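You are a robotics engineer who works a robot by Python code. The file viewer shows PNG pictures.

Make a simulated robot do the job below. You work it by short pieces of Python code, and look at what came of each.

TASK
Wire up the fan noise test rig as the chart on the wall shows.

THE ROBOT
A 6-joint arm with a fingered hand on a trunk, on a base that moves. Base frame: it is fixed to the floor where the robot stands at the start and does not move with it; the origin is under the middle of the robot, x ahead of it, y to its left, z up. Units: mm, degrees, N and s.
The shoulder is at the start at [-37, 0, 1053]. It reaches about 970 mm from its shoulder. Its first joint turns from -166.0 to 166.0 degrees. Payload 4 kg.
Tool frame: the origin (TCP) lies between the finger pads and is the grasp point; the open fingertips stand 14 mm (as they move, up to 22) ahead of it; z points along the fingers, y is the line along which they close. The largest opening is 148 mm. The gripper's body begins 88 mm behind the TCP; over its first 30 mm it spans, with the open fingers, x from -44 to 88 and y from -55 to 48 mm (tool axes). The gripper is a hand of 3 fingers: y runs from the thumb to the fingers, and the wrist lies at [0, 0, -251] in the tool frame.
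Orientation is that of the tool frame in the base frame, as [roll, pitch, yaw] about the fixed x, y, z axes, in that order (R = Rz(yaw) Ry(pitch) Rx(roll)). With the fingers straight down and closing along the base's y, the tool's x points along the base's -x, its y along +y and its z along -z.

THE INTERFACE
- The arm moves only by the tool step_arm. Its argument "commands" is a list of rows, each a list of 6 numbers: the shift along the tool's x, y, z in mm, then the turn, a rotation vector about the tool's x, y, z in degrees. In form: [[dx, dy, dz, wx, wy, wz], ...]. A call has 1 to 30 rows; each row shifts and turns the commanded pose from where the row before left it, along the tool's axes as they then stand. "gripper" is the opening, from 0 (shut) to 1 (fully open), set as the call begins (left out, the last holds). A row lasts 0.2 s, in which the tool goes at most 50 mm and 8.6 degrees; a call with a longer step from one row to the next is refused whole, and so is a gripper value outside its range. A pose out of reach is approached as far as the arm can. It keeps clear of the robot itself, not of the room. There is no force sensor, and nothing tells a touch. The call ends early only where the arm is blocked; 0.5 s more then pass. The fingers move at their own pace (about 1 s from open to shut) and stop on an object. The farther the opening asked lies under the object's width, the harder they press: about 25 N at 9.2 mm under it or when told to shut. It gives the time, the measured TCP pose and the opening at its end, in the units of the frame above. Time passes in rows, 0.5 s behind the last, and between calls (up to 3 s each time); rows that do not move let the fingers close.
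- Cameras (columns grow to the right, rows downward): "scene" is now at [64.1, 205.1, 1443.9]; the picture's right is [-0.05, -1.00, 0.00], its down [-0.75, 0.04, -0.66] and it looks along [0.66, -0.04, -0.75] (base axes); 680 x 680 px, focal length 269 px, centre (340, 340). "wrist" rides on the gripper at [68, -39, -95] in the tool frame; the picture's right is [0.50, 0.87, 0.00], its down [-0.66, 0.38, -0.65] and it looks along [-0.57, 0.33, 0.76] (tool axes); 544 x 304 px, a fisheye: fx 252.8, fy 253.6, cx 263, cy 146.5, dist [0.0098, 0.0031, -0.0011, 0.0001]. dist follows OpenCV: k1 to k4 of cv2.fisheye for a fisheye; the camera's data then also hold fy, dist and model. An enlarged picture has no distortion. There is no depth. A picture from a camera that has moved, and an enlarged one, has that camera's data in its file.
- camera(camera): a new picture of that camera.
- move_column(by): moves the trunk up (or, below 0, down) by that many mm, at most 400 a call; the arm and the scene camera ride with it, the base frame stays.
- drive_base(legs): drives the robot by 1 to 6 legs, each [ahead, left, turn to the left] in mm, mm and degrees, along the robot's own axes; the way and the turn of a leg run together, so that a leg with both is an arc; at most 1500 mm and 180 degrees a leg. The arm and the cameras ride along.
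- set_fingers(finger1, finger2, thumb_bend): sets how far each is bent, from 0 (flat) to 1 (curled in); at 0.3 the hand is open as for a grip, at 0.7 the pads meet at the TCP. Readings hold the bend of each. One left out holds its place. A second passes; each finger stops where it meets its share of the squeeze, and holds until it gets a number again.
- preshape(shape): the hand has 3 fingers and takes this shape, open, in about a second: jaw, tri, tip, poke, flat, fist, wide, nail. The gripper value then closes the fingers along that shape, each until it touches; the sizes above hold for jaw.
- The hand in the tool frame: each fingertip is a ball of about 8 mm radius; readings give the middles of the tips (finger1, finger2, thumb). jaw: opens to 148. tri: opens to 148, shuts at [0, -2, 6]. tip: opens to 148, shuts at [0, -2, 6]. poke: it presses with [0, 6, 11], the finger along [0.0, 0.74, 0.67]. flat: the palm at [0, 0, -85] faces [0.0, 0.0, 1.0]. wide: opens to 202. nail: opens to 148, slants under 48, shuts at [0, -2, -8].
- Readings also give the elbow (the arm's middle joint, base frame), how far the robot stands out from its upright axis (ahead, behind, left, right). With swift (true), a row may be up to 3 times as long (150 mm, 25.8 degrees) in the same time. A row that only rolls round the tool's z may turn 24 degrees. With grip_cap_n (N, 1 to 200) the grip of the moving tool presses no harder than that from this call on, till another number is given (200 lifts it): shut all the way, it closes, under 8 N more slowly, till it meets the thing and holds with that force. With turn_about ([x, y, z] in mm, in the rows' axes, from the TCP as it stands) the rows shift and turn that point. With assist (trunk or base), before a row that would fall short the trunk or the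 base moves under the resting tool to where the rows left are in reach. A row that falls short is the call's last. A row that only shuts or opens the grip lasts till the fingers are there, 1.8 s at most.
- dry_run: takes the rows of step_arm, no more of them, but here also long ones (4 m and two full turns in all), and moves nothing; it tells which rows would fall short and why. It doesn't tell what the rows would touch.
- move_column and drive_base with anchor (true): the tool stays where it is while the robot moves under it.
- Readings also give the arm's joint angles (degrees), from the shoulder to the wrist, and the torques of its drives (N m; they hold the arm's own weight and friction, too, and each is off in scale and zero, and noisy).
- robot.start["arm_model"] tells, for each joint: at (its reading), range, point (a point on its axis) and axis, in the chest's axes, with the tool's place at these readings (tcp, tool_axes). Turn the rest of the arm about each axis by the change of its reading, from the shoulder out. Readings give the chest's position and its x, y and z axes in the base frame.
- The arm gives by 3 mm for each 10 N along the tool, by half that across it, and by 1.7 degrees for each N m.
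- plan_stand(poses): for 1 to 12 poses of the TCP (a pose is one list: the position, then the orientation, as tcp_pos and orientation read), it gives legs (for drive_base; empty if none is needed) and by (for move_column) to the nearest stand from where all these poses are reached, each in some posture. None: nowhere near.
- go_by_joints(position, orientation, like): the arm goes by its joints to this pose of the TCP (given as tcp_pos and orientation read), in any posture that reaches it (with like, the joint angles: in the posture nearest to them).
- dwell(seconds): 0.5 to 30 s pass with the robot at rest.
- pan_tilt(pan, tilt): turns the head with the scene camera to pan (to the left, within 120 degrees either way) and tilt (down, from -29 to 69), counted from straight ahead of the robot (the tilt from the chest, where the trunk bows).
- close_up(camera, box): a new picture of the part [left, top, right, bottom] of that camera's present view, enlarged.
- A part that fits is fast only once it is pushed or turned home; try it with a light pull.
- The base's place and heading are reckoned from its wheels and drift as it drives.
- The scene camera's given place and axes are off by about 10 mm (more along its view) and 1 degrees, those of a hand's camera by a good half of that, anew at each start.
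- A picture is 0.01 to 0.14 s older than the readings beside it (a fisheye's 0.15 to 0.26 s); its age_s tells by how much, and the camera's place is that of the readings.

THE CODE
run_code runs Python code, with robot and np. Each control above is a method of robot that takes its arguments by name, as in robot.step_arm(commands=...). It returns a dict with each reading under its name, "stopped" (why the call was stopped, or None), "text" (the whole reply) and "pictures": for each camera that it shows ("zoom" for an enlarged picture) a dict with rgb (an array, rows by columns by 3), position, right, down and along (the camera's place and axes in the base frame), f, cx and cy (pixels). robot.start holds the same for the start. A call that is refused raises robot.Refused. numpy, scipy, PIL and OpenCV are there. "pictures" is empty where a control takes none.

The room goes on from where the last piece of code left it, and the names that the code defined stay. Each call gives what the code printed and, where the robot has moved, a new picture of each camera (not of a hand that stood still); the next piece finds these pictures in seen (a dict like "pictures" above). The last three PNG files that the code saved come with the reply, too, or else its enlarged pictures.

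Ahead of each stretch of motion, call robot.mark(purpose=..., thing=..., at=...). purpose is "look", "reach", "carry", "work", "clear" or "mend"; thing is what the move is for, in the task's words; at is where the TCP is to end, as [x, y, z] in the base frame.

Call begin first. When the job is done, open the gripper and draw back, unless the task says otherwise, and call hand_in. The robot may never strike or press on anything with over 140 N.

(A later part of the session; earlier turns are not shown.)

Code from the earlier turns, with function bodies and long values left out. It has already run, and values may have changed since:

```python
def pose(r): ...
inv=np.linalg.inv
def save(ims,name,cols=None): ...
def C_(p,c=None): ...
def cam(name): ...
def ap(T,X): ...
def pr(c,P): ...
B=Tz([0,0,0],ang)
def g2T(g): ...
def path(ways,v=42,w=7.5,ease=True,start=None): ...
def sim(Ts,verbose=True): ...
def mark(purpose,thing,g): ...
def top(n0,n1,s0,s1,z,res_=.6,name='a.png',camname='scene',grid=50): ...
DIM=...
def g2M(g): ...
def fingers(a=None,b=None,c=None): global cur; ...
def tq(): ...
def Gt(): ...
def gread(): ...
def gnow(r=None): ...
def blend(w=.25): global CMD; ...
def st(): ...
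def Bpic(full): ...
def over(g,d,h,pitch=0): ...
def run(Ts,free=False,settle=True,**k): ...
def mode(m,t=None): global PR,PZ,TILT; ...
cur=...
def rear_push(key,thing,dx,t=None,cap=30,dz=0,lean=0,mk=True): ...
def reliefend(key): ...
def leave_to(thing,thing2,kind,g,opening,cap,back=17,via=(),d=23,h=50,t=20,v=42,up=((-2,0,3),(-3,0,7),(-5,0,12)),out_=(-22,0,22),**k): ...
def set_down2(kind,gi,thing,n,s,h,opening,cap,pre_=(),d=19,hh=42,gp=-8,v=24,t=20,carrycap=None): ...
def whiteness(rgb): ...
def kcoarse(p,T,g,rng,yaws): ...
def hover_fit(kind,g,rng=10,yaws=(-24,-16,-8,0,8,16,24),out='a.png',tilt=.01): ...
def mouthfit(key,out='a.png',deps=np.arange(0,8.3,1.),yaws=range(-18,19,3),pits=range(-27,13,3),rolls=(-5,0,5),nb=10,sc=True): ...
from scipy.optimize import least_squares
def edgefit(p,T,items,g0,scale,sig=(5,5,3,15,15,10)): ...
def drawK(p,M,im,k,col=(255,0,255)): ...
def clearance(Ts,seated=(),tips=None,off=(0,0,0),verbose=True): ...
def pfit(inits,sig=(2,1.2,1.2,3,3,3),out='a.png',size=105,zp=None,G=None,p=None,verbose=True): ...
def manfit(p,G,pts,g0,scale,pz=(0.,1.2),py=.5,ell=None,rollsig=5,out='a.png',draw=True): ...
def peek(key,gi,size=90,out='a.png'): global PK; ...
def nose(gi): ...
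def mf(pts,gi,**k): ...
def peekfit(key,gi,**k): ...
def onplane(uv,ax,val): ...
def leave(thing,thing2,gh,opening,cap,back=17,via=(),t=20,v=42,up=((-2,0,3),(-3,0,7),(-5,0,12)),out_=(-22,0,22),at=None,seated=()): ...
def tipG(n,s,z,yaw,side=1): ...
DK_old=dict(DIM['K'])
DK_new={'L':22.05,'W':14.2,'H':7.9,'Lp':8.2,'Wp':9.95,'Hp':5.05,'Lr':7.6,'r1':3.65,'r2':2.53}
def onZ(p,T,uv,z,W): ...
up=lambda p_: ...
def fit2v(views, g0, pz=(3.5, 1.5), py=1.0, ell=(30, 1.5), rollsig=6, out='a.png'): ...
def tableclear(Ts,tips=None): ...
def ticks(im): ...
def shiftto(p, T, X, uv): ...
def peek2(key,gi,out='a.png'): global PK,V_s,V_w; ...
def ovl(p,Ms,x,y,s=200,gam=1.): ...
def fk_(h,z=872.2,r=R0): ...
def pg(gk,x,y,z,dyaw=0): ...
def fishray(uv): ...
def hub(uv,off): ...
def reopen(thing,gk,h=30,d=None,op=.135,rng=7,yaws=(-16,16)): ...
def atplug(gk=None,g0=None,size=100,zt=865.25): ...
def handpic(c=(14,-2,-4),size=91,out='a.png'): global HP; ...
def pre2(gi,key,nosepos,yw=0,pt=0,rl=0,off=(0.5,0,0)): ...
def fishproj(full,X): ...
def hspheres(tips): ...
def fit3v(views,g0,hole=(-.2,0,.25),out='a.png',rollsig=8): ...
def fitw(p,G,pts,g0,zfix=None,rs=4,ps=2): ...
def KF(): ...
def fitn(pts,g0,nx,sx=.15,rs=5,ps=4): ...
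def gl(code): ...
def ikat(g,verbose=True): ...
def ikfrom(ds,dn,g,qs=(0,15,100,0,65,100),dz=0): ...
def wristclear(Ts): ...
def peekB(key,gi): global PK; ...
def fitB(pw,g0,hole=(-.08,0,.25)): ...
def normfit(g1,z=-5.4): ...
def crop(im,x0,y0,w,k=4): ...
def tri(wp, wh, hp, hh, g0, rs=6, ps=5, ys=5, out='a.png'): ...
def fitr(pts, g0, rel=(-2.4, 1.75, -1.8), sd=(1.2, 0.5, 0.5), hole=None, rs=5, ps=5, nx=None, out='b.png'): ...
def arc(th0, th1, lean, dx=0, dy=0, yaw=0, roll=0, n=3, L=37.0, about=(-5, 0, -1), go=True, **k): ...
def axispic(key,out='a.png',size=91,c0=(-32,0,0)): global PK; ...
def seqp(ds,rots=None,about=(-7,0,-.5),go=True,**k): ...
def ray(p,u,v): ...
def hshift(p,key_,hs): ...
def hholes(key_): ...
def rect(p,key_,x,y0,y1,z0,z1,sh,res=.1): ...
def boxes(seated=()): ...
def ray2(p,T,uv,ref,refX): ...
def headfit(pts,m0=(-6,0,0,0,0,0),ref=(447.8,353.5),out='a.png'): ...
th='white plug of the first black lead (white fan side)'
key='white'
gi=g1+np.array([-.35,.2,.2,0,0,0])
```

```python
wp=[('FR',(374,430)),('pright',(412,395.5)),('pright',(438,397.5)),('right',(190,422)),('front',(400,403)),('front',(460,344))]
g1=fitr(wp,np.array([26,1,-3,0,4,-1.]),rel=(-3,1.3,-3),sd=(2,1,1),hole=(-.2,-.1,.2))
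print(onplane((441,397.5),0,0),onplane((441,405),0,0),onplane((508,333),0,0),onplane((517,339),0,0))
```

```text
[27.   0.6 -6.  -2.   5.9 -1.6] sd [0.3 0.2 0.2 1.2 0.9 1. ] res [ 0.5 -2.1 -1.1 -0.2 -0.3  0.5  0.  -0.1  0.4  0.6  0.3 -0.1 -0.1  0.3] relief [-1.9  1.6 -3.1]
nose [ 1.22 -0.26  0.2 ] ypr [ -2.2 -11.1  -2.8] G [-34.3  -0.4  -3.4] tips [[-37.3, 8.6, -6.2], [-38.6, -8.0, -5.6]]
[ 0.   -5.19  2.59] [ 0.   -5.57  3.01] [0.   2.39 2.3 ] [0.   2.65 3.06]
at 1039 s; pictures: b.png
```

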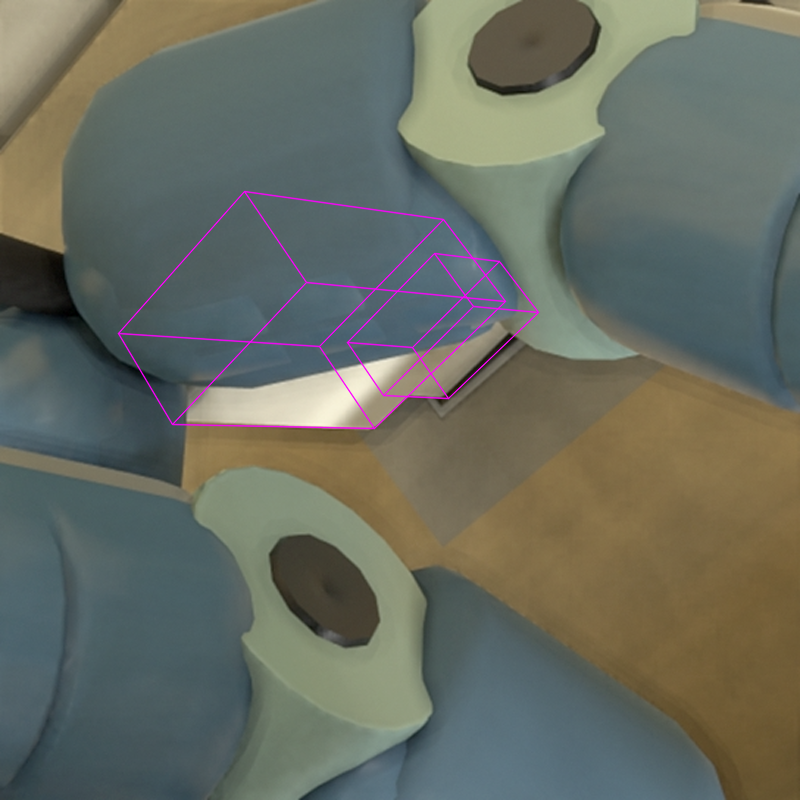

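```python
arc(11,-1.0,-8.5,dx=1.8,dy=-.9,roll=2.9,n=4,about=(-3.5,1,-2))
peek2(key,np.array([26,1,-2.,0,3,0]))
save([crop(up(PK['q']),330,320,200)],'b.png');axispic(key,'c.png')
```

```text
[4.4, 5.0, 5.3, 5.3, 5.5]
sim ok True n 4 end [ 11.  14.  93.  32.  19. -35.   0.] min [  9.  14.  86.  11.  19. -35.   0.] max [ 11.  16.  93.  32.  29. -17.   0.] min|J6| 19.0 maxstep [0. 1. 2. 7. 3. 6.]
t 1040.7 G [ 921.5 -303.4  999.1   -1.3  -25.4    1.4] read-cmd [-4.1  0.1 -2.1 -0.2  0.1  0.1] q [ 11  14  94  33  19 -36] tips [[9.8, 1.4, -9.8], [-6.8, -0.1, -11.6], [0.4, 27.8, -40.7]] [0.75, 0.76, 1.0]
tq [  0.7  -18.29  -9.31   0.42  -1.28   0.04]
nose [-2.79 -2.38 17.43] ypr [ -1.5 -22.4   1.5] G [-34.6  -2.5   5. ] tips [[-37.5, 7.4, 1.8], [-40.2, -9.2, 1.6]]
G [-34.6  -2.5   5. ] tips [[-37.5, 7.4, 1.8], [-40.2, -9.2, 1.6]] mid [-38.9  -0.9   1.7]
at 1041 s; pictures: scene, wrist, a.png, b.png, c.png
```

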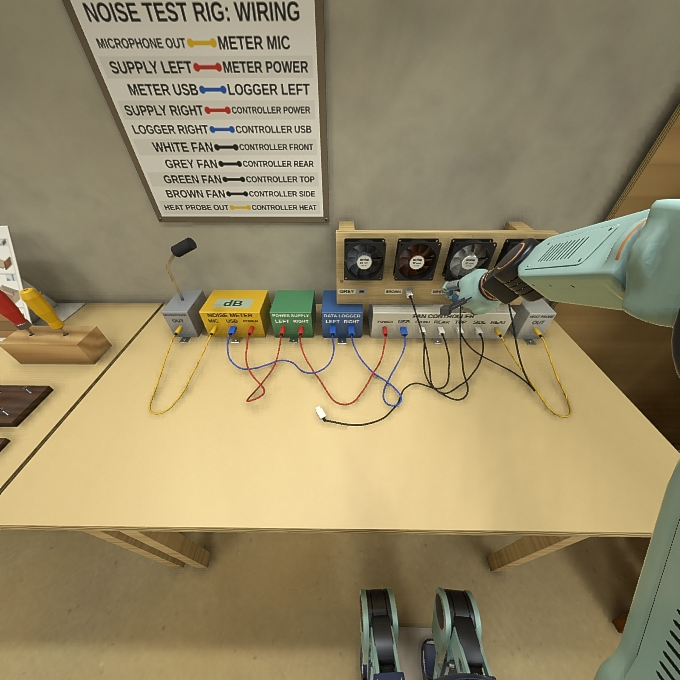

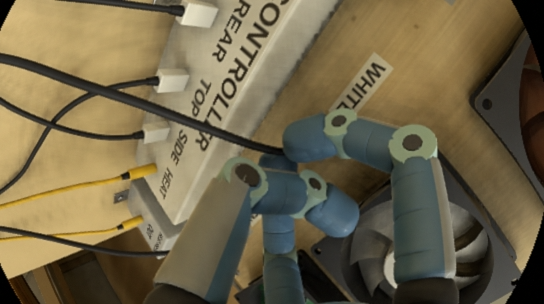

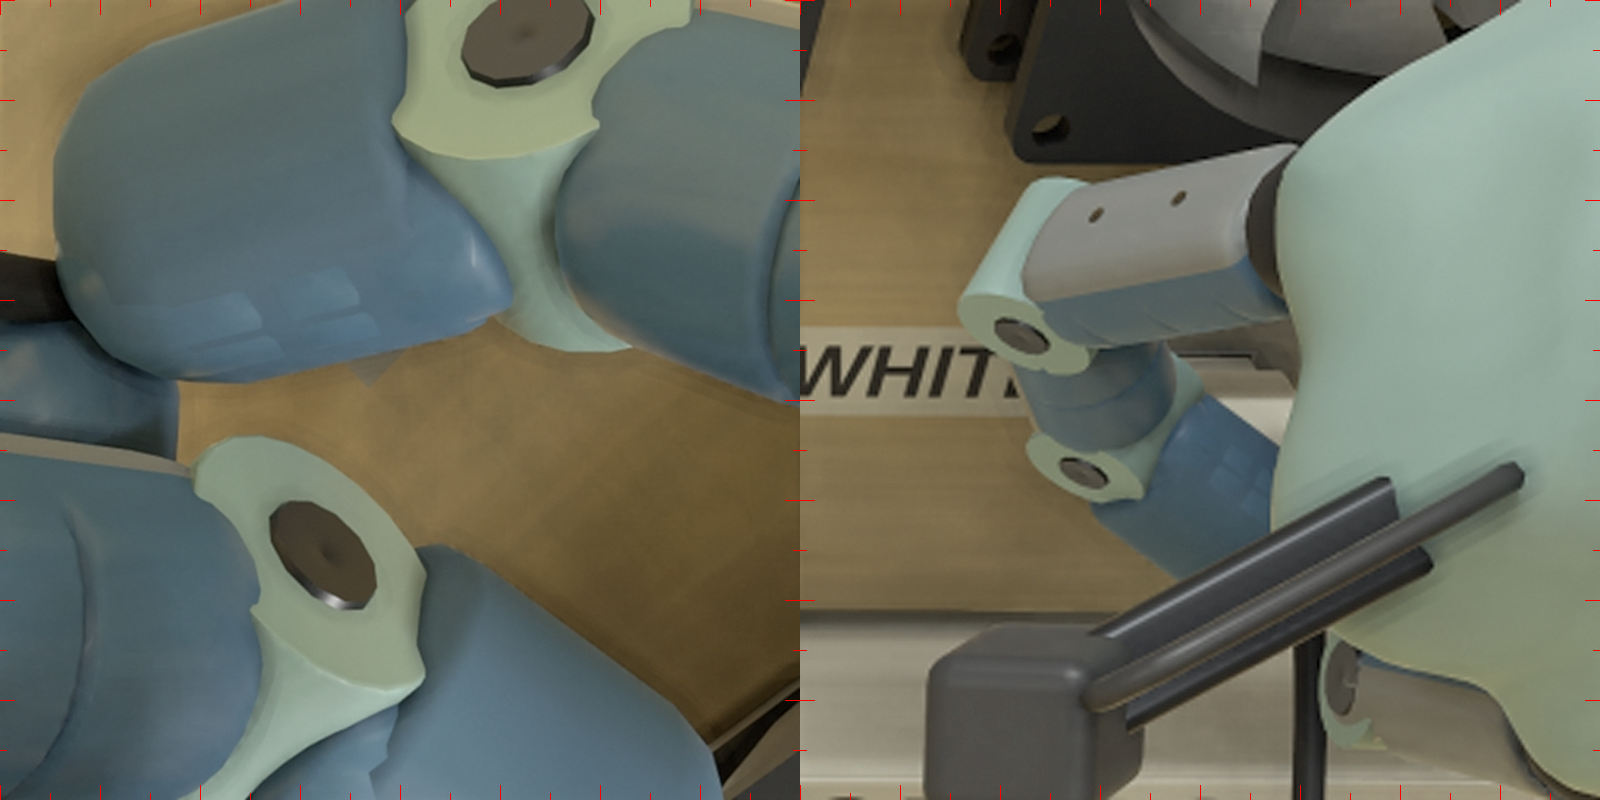

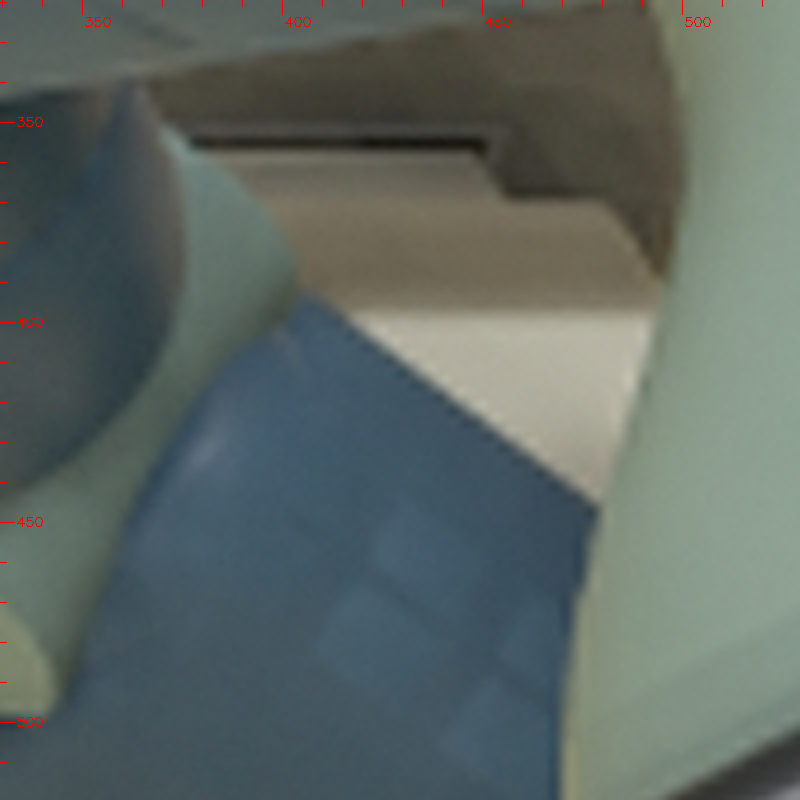

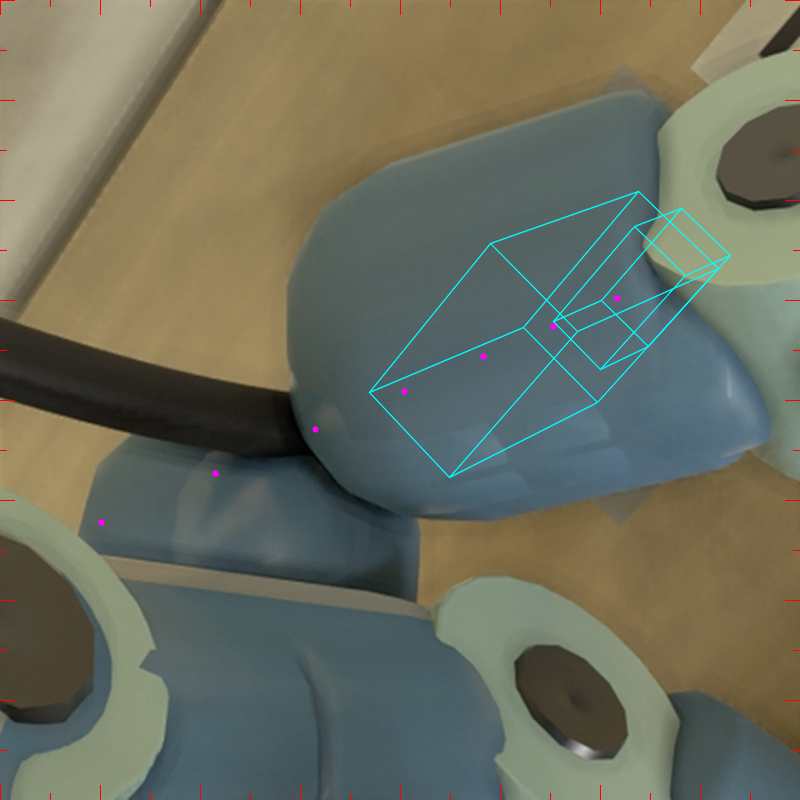

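```python
peek2(key,np.array([26,1,-2.,0,3,0]),out='c.png')
m=headfit([('FR',(480,369.5)),('right',(495,389)),('front',(400,369.5)),('pright',(447.5,357.5)),('pright',(455.5,368))])
if abs(m[3])<3 and abs(m[4]-1)<3:
    seqp([[2.15,.15,-.05]]*6,[(0,-1.85,0)]*6,about=(-6,.5,-1),grip_cap_n=28)
    axispic(key,'b.png')
```

```text
nose [-2.79 -2.38 17.43] ypr [ -1.5 -22.4   1.5] G [-34.6  -2.5   5. ] tips [[-37.5, 7.4, 1.8], [-40.2, -9.2, 1.6]]
plug in socket frame [-6.33 -0.28  0.51  1.1   3.87  0.16] res [ 0.  -0.3  0.2  0.2  0.   0.3 -0.8  0.5  0.5  1.3  0.2]
[5.5, 4.7, 4.0, 3.2, 2.5, 1.9, 1.3]
sim ok True n 6 end [  11.   14.  100.   99.   11. -102.    0.] min [  11.   14.   93.   32.   11. -102.    0.] max [ 11.  14. 100.  99.  19. -35.   0.] min|J6| 11.0 maxstep [ 0.  0.  1. 16.  2. 15.]
t 1042.4 G [ 933.6 -302.5  999.7   -1.5  -36.5    1.7] read-cmd [-4.4 -1.1  0.6 -0.4  0.4  0.1] q [  11   13  100   98   11 -101] tips [[10.1, -0.4, -11.5], [-7.5, -2.6, -14.0], [0.0, 28.4, -40.9]] [0.76, 0.78, 1.0]
tq [ -0.38 -19.34 -12.02   0.61   0.42   0.08]
G [-25.1  -2.3   6.3] tips [[-29.8, 8.0, 2.0], [-33.4, -9.6, 1.2]] mid [-31.6  -0.8   1.6]
at 1042 s; pictures: scene, wrist, c.png, a.png, b.png
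```

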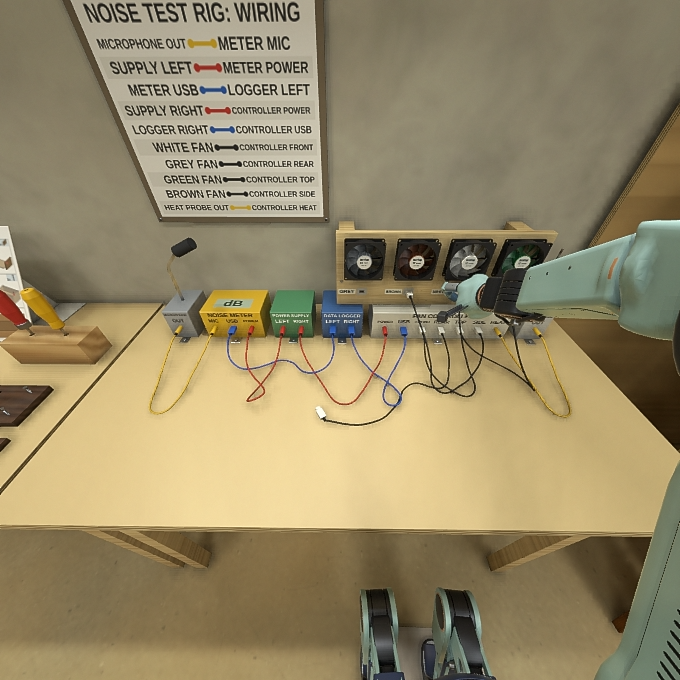

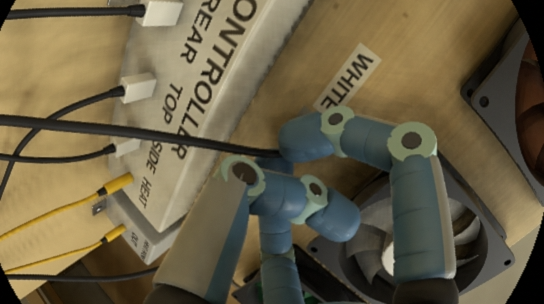

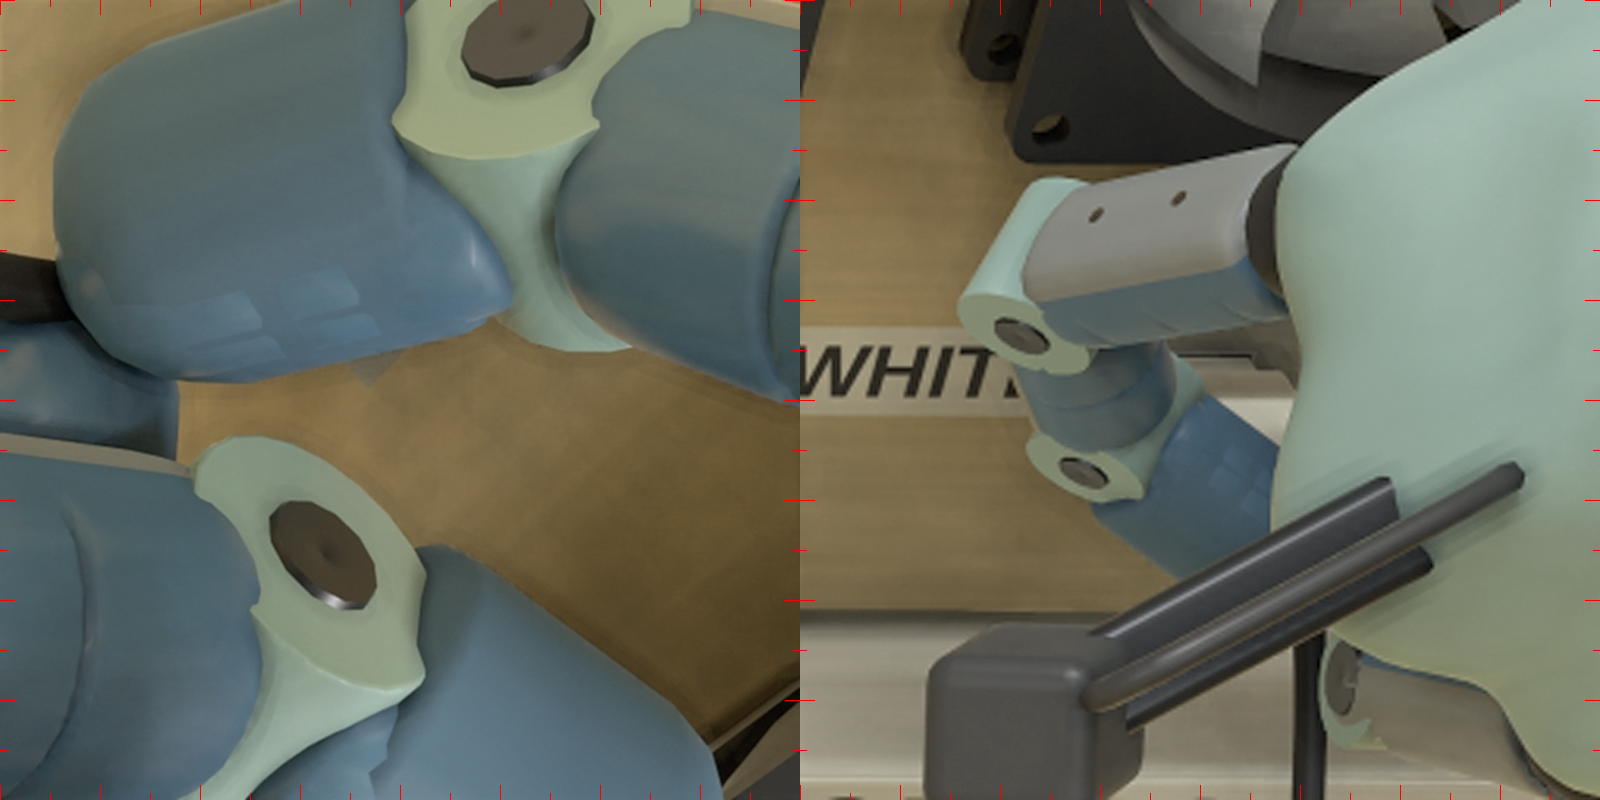

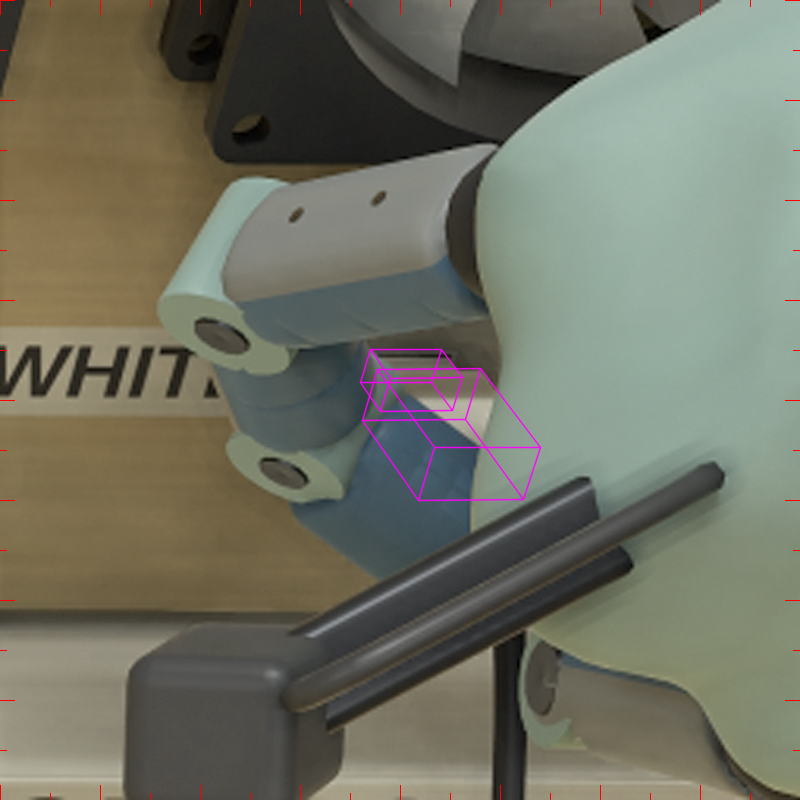

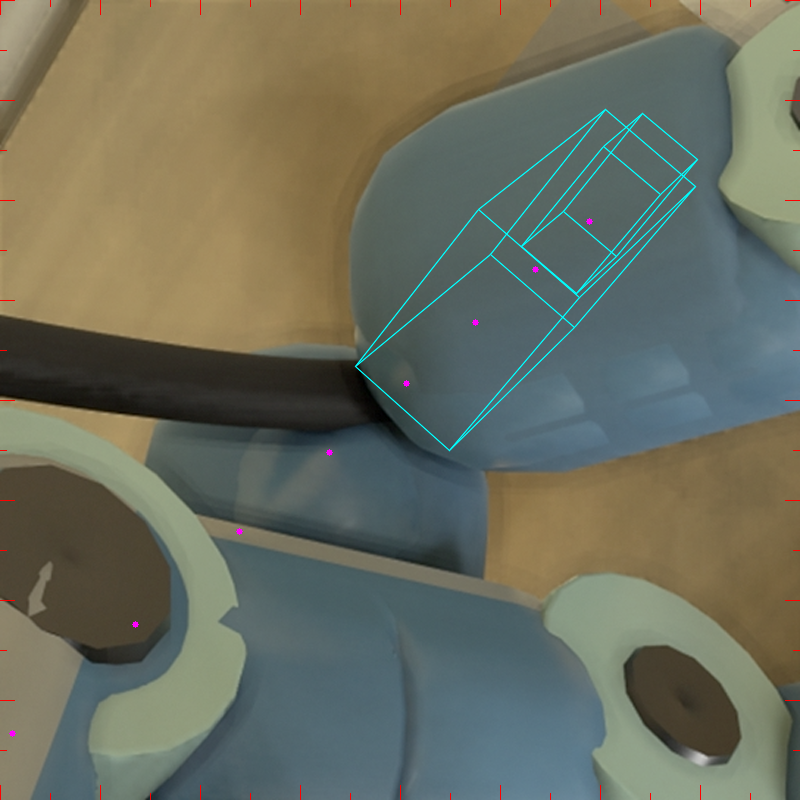

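```python
seqp([[1.4,0,-.2],[1.3,0,-.2]],[(0,-.7,0)]*2,about=(-7,.5,-1))
axispic(key)
```

```text
[1.3, 0.8, 0.3]
sim ok True n 2 end [  11.   15.  100.  108.   12. -111.    0.] min [  11.   14.   99.   98.   11. -111.    0.] max [  11.   15.  100.  108.   12. -101.    0.] min|J6| 11.0 maxstep [0. 0. 0. 5. 0. 5.]
t 1043.5 G [ 936.2 -302.5  999.4   -1.5  -37.9    1.8] read-cmd [-5.6 -1.5 -1.6 -0.5  0.2  0.4] q [  11   14  101  110   12 -112] tips [[10.6, -1.7, -12.2], [-7.0, -3.7, -15.4], [0.2, 28.8, -38.1]] [0.76, 0.78, 1.0]
tq [ -0.36 -18.29 -12.85   0.75   1.15   0.04]
G [-23.1  -2.8   6.2] tips [[-28.9, 8.0, 1.2], [-33.0, -9.5, 0.7]] mid [-31.   -0.8   0.9]
at 1043 s; pictures: scene, wrist, a.png
```

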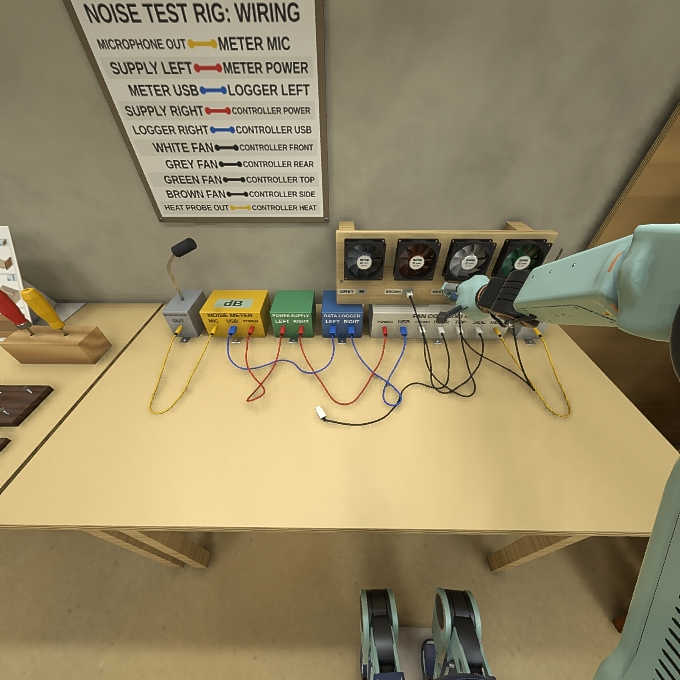

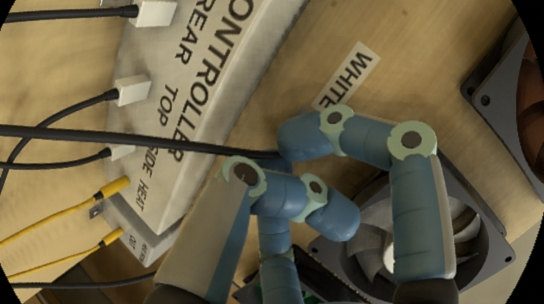

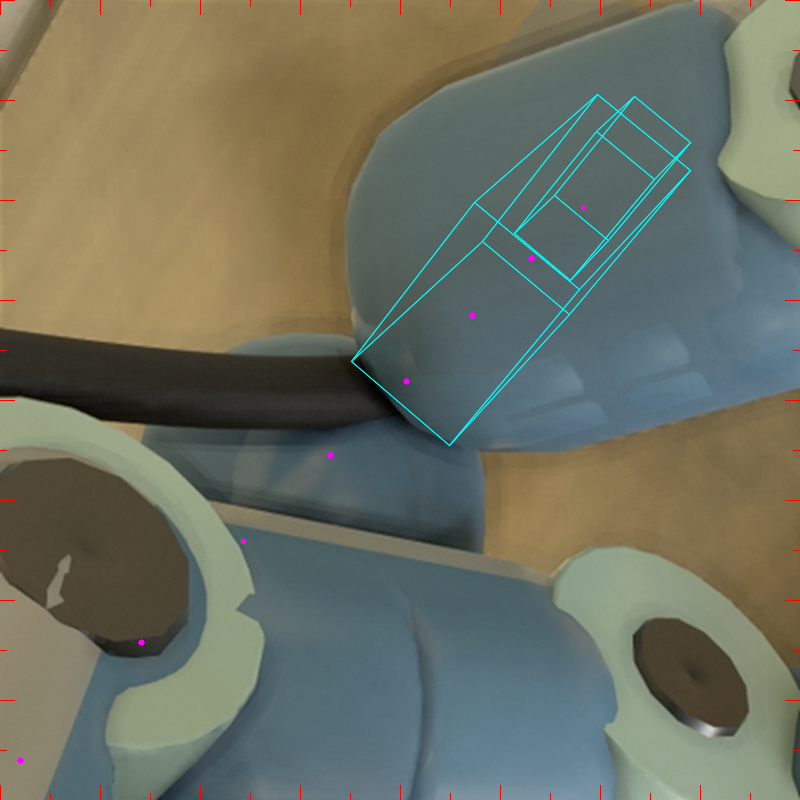

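```python
g0=gnow();mark('clear',th,g0+[-40,0,24,0,20,0])
seqp([[-7.5,0,0],[-7.5,0,0],[-7,0,.3],[-3,0,3],[-4,0,6],[-6,0,9],[-6,0,9]],[(0,0,0),(0,1,0),(0,3,0),(0,4,0),(0,4,0),(0,4,0),(0,4,0)],grip_cap_n=1.5,settle=False)
peek2(key,gi)
axispic(key,'b.png',c0=(-12,0,0))
```

```text
[0.3, 6.6, 12.9, 17.5, 17.2, 18.3, 20.8, 24.9]
sim ok True n 7 end [ 11.  11.  89.  17.  32. -21.   0.] min [  11.   11.   89.   17.   11. -114.    0.] max [ 11.  15. 102. 111.  32. -21.   0.] min|J6| 11.0 maxstep [ 0.  1.  4. 31.  7. 31.]
t 1045.4 G [ 896.5 -302.5 1024.6   -1.2  -17.9    1.2] read-cmd [-1.  -1.2 -2.1 -0.3  0.2  0.3] q [ 11  11  90  18  32 -22] tips [[7.5, 1.2, -11.0], [-5.1, -0.5, -13.5], [-0.1, 28.1, -43.2]] [0.75, 0.77, 1.0]
tq [  0.22 -16.34  -8.14   0.12  -0.51   0.08]
nose [-24.67  -8.05  41.  ] ypr [-12.8 -22.8   5.3] G [-57.2  -1.9  30.3] tips [[-61.4, 5.7, 28.3], [-64.5, -6.8, 28.9]]
G [-57.2  -1.9  30.3] tips [[-61.4, 5.7, 28.3], [-64.5, -6.8, 28.9]] mid [-63.   -0.6  28.6]
at 1045 s; pictures: scene, wrist, a.png, b.png
```

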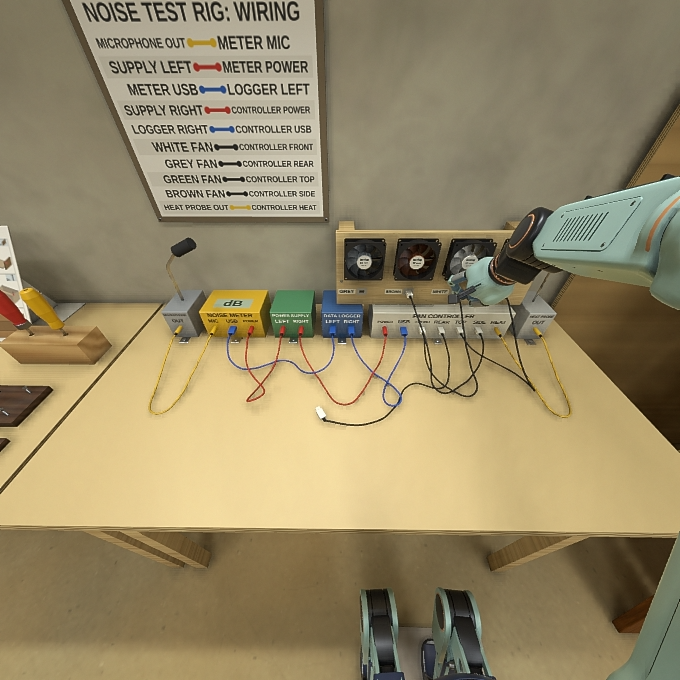

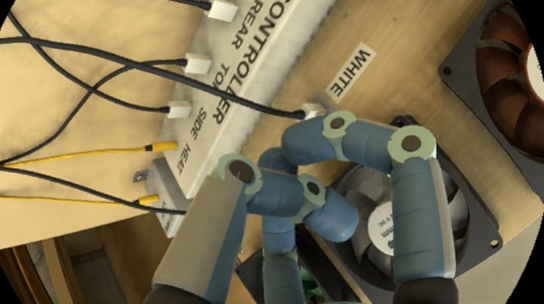

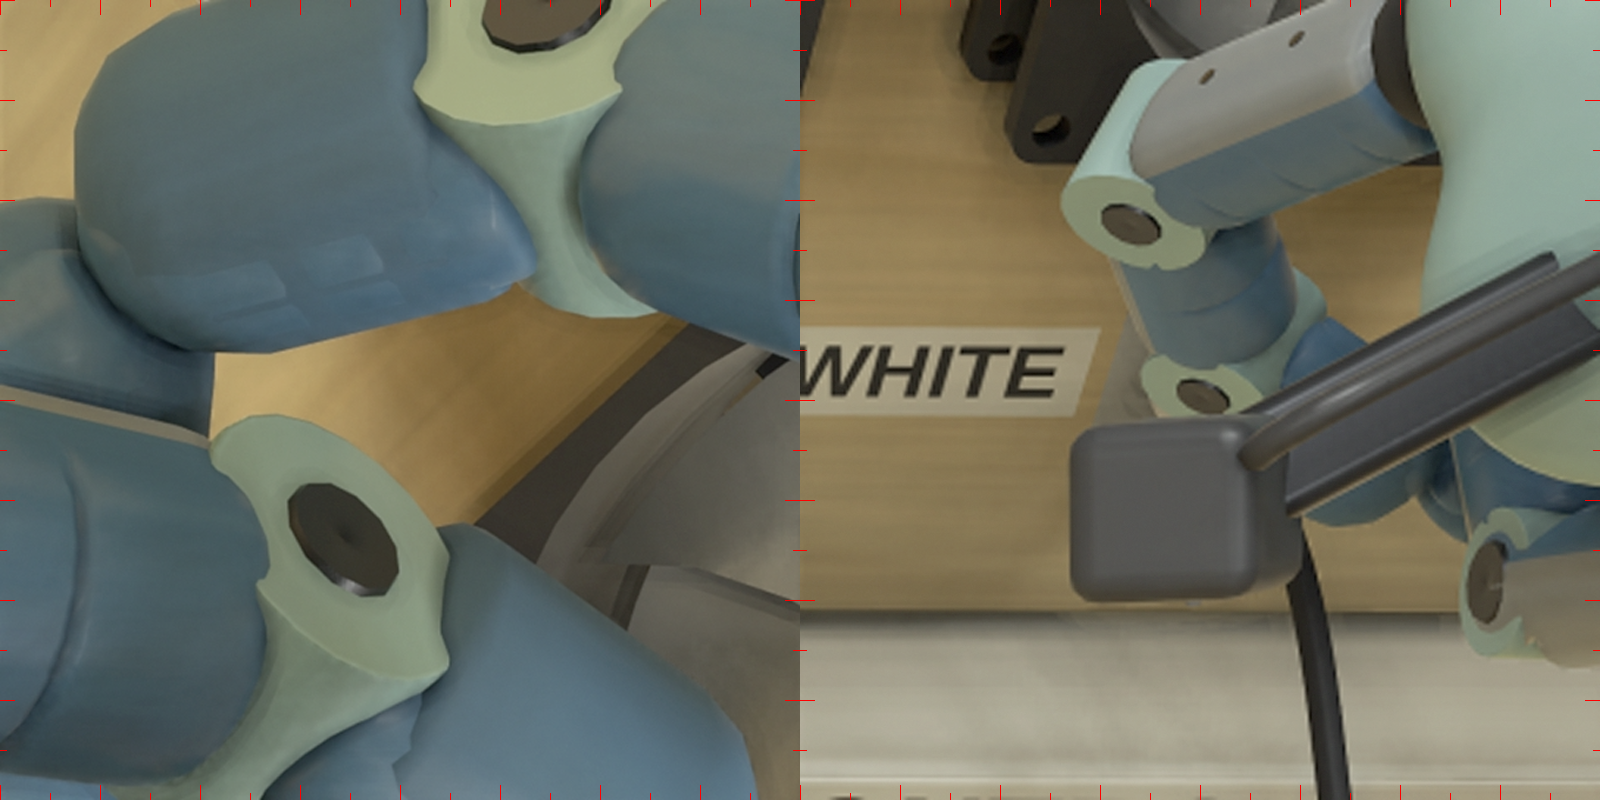

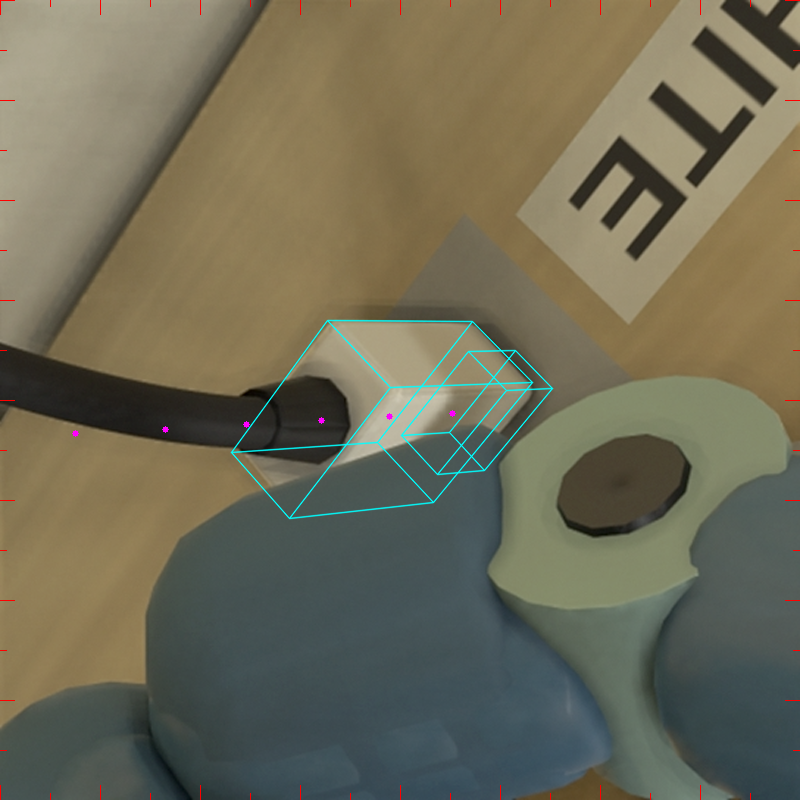

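```python
top(600,930,-480,100,865,.58,'a.png');top(620,740,-70,80,866,.2,'c.png');
```

```text
px->n=930-0.58*y, s=100-0.58*x
px->n=740-0.2*y, s=80-0.2*x
at 1045 s; pictures: a.png, c.png
```

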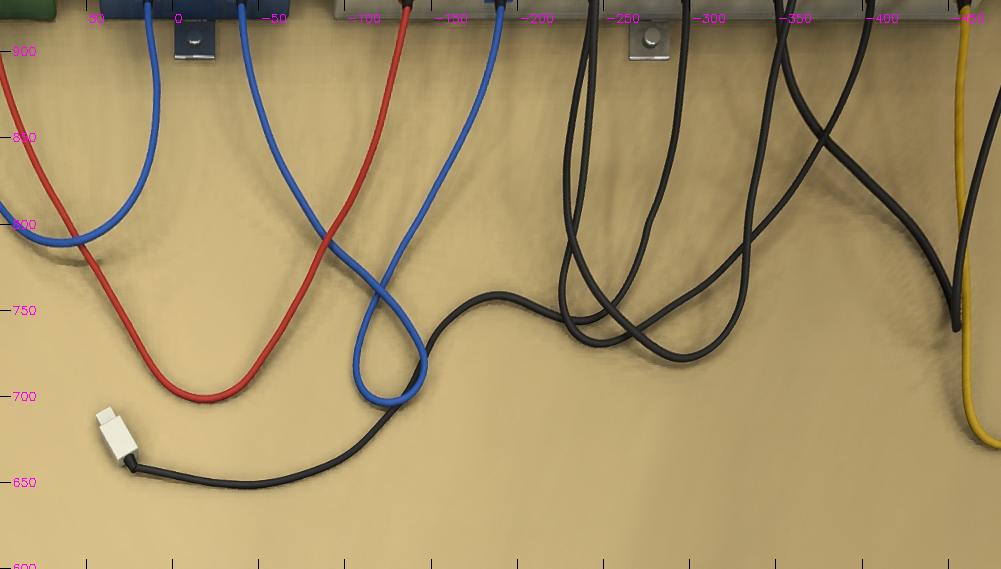

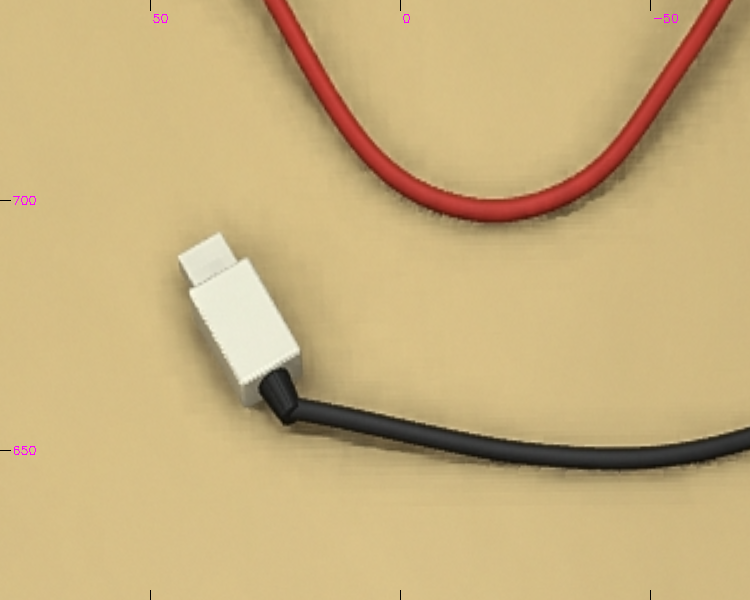

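```python
DIM['K']=DK_new;mode('nail',20)
gk=np.array([683.5,36,865.25,29,0,0]);gh=np.array([655,8,906,76,0,0.])
Ts=path([gnow()+[-26,3,8,2,8,0],[790,-225,1025,18,-3],[690,-70,965,58],gh],v=42,w=8);ok,Q=sim(Ts);clearance(Ts,('white','brown'));wristclear(Ts)
th='white plug of the second black lead (grey fan side)'
if ok:
    mark('reach',th,[663,38,871.6,74,0,0]);run(Ts,gripper=.08,grip_cap_n=30,free=True,settle=False);fingers(None,1.0,None);blend(.3)
    gk=hover_fit('K',gk,rng=8,yaws=(-12,12),tilt=4);print(gread());tq();print(ap(g2M(gk),[-29.65,0,0]))
```

```text
sim ok True n 13 end [-21.   4. 116.  19.  39. -70.   0.] min [-21.  -3.  87.  13.  32. -70.   0.] max [ 11.  11. 116.  19.  49. -19.   0.] min|J6| 32.0 maxstep [4. 3. 4. 3. 8. 5.]
{'fan_white': (23.2, 0, 4)}
wrist {}
t 1048.5 G [654.8   8.3 906.2  76.1   0.    0. ] read-cmd [-0.6  0.9  0.6  0.3  0.   0. ] q [-22   4 116  19  39 -70] tips [[13.0, 6.3, -8.0], [-11.8, 7.1, -8.0], [0.3, -14.1, -7.5]] [0.72, 0.72, 0.6]
t 1049.7 G [654.8   8.3 906.2  76.1   0.    0. ] read-cmd [-0.3  0.7  1.   0.1 -0.1  0.1] q [-22   4 116  19  39 -70] tips [[13.0, 6.3, -8.0], [-11.8, 7.1, -8.0], [0.0, 27.3, -37.9]] [0.72, 0.72, 1.0]
tips in G [[1.0, 13.0, -1.8], [1.7, -11.8, -1.5], [10.5, 0.0, 33.5]]
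K [684.4  36.8 863.9  29.3  -0.8  -0.9] score 7.0 table by vision 859.9
[654.5    9.04 907.15  76.15  -0.1    0.1 ]
tq [ -0.73 -12.78  -6.5    0.25  -0.08   0.07]
[658.54  22.32 863.45]
at 1050 s; pictures: scene, wrist, a.png
```

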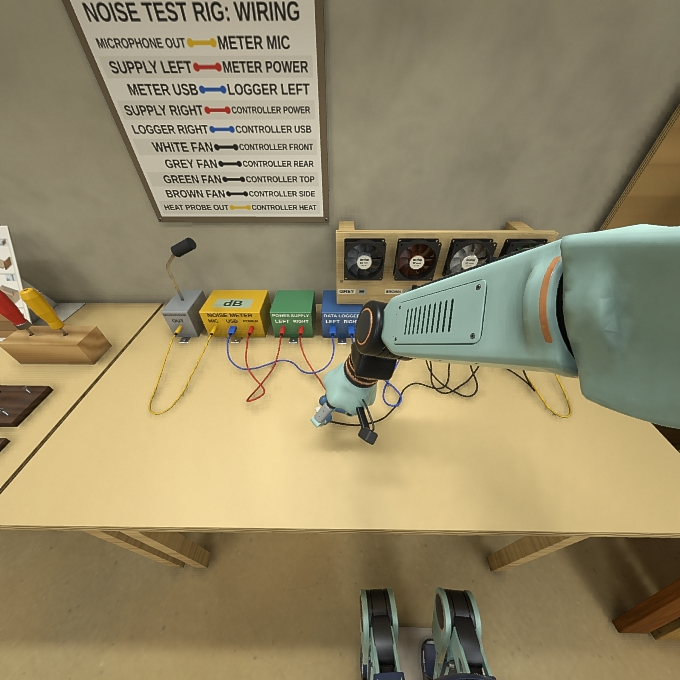

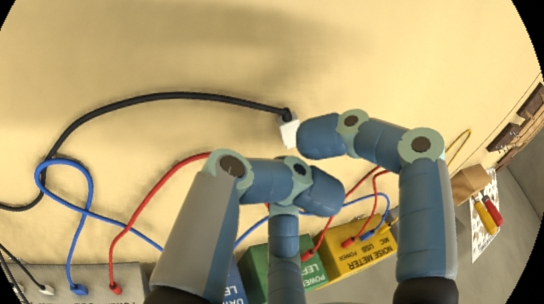

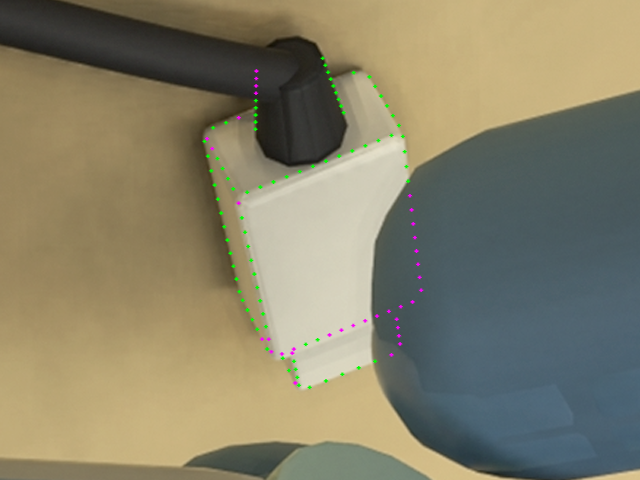

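```python
import inspect
print(gnow(),gread(),gk,DIM['K'],DK_old,DK_new)
```

```text
[654.71   8.53 906.47  76.11  -0.03   0.03] [654.5    9.04 907.15  76.15  -0.1    0.1 ] [684.41  36.81 863.88  29.25  -0.82  -0.88] {'L': 22.05, 'W': 14.2, 'H': 7.9, 'Lp': 8.2, 'Wp': 9.95, 'Hp': 5.05, 'Lr': 7.6, 'r1': 3.65, 'r2': 2.53} {'L': 21.8, 'W': 14.0, 'H': 7.8, 'Lp': 8.1, 'Wp': 9.8, 'Hp': 5.0, 'Lr': 7.5, 'r1': 3.6, 'r2': 2.5} {'L': 22.05, 'W': 14.2, 'H': 7.9, 'Lp': 8.2, 'Wp': 9.95, 'Hp': 5.05, 'Lr': 7.6, 'r1': 3.65, 'r2': 2.53}
at 1050 s; pictures: none, as the robot has not moved
```

```python
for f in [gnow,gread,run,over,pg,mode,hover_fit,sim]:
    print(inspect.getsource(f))
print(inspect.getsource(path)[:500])
handpic((5,0,-42),200,'a.png')
top(600,800,-80,120,865,4,'b.png')
```

```text
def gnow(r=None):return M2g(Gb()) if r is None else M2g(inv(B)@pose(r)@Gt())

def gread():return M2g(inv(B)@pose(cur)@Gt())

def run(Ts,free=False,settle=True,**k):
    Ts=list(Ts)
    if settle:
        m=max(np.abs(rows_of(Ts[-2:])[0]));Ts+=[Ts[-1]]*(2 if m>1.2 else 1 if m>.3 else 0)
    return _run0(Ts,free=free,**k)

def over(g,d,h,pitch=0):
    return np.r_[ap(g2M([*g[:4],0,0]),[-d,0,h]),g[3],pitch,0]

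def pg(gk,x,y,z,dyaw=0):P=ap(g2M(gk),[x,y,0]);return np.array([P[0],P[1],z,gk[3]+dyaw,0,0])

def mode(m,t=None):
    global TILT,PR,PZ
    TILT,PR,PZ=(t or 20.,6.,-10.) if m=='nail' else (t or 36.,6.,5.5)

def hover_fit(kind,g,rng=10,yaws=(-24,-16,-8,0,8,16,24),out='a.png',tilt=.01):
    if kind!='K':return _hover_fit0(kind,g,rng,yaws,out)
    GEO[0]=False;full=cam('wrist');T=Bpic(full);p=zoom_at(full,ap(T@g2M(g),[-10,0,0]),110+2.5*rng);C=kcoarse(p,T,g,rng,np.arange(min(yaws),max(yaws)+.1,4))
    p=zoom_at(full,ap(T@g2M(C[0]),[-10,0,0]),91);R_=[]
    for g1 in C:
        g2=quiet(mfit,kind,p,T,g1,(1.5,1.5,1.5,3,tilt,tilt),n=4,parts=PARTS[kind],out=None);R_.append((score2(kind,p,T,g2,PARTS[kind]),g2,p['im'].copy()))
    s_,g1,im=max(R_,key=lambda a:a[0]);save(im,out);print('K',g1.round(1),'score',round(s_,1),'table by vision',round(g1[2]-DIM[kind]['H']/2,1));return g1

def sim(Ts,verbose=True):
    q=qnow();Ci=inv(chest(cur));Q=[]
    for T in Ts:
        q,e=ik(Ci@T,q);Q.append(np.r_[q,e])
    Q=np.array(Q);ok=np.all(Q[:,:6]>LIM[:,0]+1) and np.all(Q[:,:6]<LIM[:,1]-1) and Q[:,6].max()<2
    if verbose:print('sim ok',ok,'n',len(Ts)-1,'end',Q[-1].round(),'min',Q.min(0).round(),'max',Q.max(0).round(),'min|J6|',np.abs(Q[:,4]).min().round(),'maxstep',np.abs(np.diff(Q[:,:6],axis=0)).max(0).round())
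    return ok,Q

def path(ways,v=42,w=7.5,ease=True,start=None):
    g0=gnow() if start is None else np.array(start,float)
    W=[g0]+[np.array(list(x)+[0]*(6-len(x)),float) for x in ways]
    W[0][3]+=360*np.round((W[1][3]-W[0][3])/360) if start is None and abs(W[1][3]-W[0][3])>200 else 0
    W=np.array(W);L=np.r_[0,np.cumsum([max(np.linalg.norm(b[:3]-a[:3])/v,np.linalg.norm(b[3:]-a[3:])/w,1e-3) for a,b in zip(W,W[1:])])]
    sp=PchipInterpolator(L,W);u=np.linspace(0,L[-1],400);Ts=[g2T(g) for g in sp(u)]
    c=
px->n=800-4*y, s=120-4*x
at 1050 s; pictures: a.png, b.png
```

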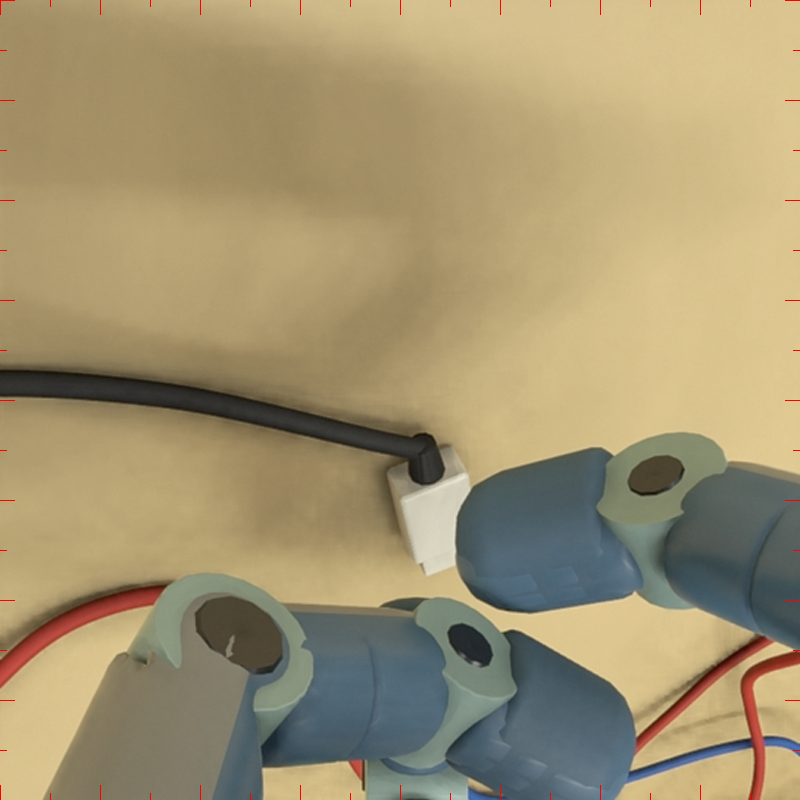

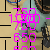

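```python
top(600,800,-80,120,865,.25,'b.png')
print(ap(inv(Gt()),np.array(cur['fingertips'])).round(1).tolist())
print(ap(inv(B)@pose(cur),np.array(cur['fingertips'])).round(1).tolist())
p,G=HP
T=Bpic(cam('wrist'))
def backp(uv,z):
    c=C_(p);uv=np.array(uv,float)*p['rgb'].shape[0]/800
    return least_squares(lambda a:pr(c,ap(T,[a[0],a[1],z]))-uv,[660.,20.]).x.round(1)
for uv in [(425,445),(380,437),(300,420),(200,400),(100,388),(0,383)]:print(uv,backp(uv,864))
print(backp((438,570),864),backp((428,472),864))
tq()
```

```text
px->n=800-0.25*y, s=120-0.25*x
[[1.0, 13.0, -1.8], [1.7, -11.8, -1.5], [10.5, 0.0, 33.5]]
[[642.1, 13.1, 905.4], [666.4, 7.9, 905.6], [657.0, 19.1, 940.7]]
(425, 445) [658.4  22.7]
(380, 437) [656.8  12.6]
(300, 420) [653.6  -3.9]
(200, 400) [650.4 -22. ]
(100, 388) [649.  -37.6]
(0, 383) [649.  -51.7]
[694.7  41. ] [665.1  26.1]
tq [ -0.73 -12.78  -6.5    0.25  -0.08   0.07]
at 1050 s; pictures: b.png
```

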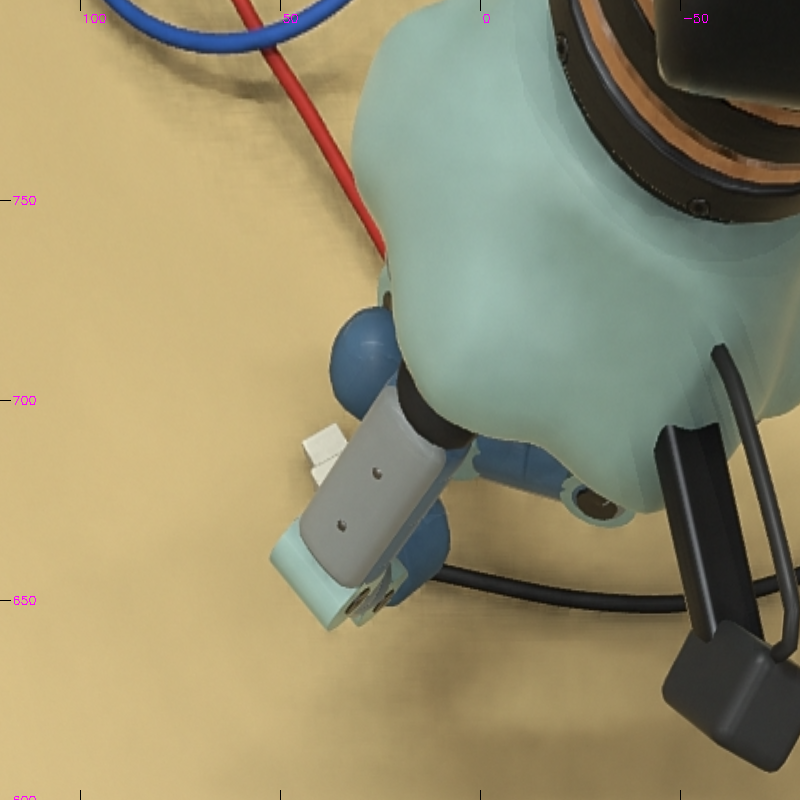

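```python
ways=[[656.3,9,889,76],[656.3,9.5,877,76],[656.6,11,872.6,76],[657.3,14,871.7,76],[658.4,19,871.6,76],[659.6,24,871.6,75.5],[660.8,29,871.6,75],[661.8,33,871.6,74.5],[662.6,36,871.6,74]]
Ts=[g2T(gnow())]+[g2T(np.r_[w,0,0]) for w in ways]
ok,Q=sim(Ts)
if ok:
    run(Ts,grip_cap_n=13);tq();print(gread());print(ap(inv(Gt()),np.array(cur['fingertips'])).round(1).tolist())
    handpic((22,0,-4),100)
```

```text
sim ok True n 9 end [-25.   9. 115.  19.  33. -66.   0.] min [-25.   4. 115.  19.  33. -73.   0.] max [-21.   9. 118.  22.  39. -66.   0.] min|J6| 33.0 maxstep [1. 2. 1. 1. 3. 2.]
t 1052.4 G [662.6  36.  871.6  74.    0.    0. ] read-cmd [-1.1 -1.1 -0.1  0.1  0.1  0.1] q [-25   9 116  19  33 -66] tips [[13.0, 6.3, -8.0], [-11.8, 7.1, -8.0], [0.5, 27.5, -40.7]] [0.72, 0.72, 1.0]
tq [ -0.9  -14.16  -6.05   0.22  -0.07   0.06]
[661.45  34.95 871.54  74.05   0.1    0.1 ]
[[1.0, 13.0, -1.8], [1.7, -11.8, -1.5], [9.7, 0.5, 36.2]]
at 1052 s; pictures: scene, wrist, a.png
```

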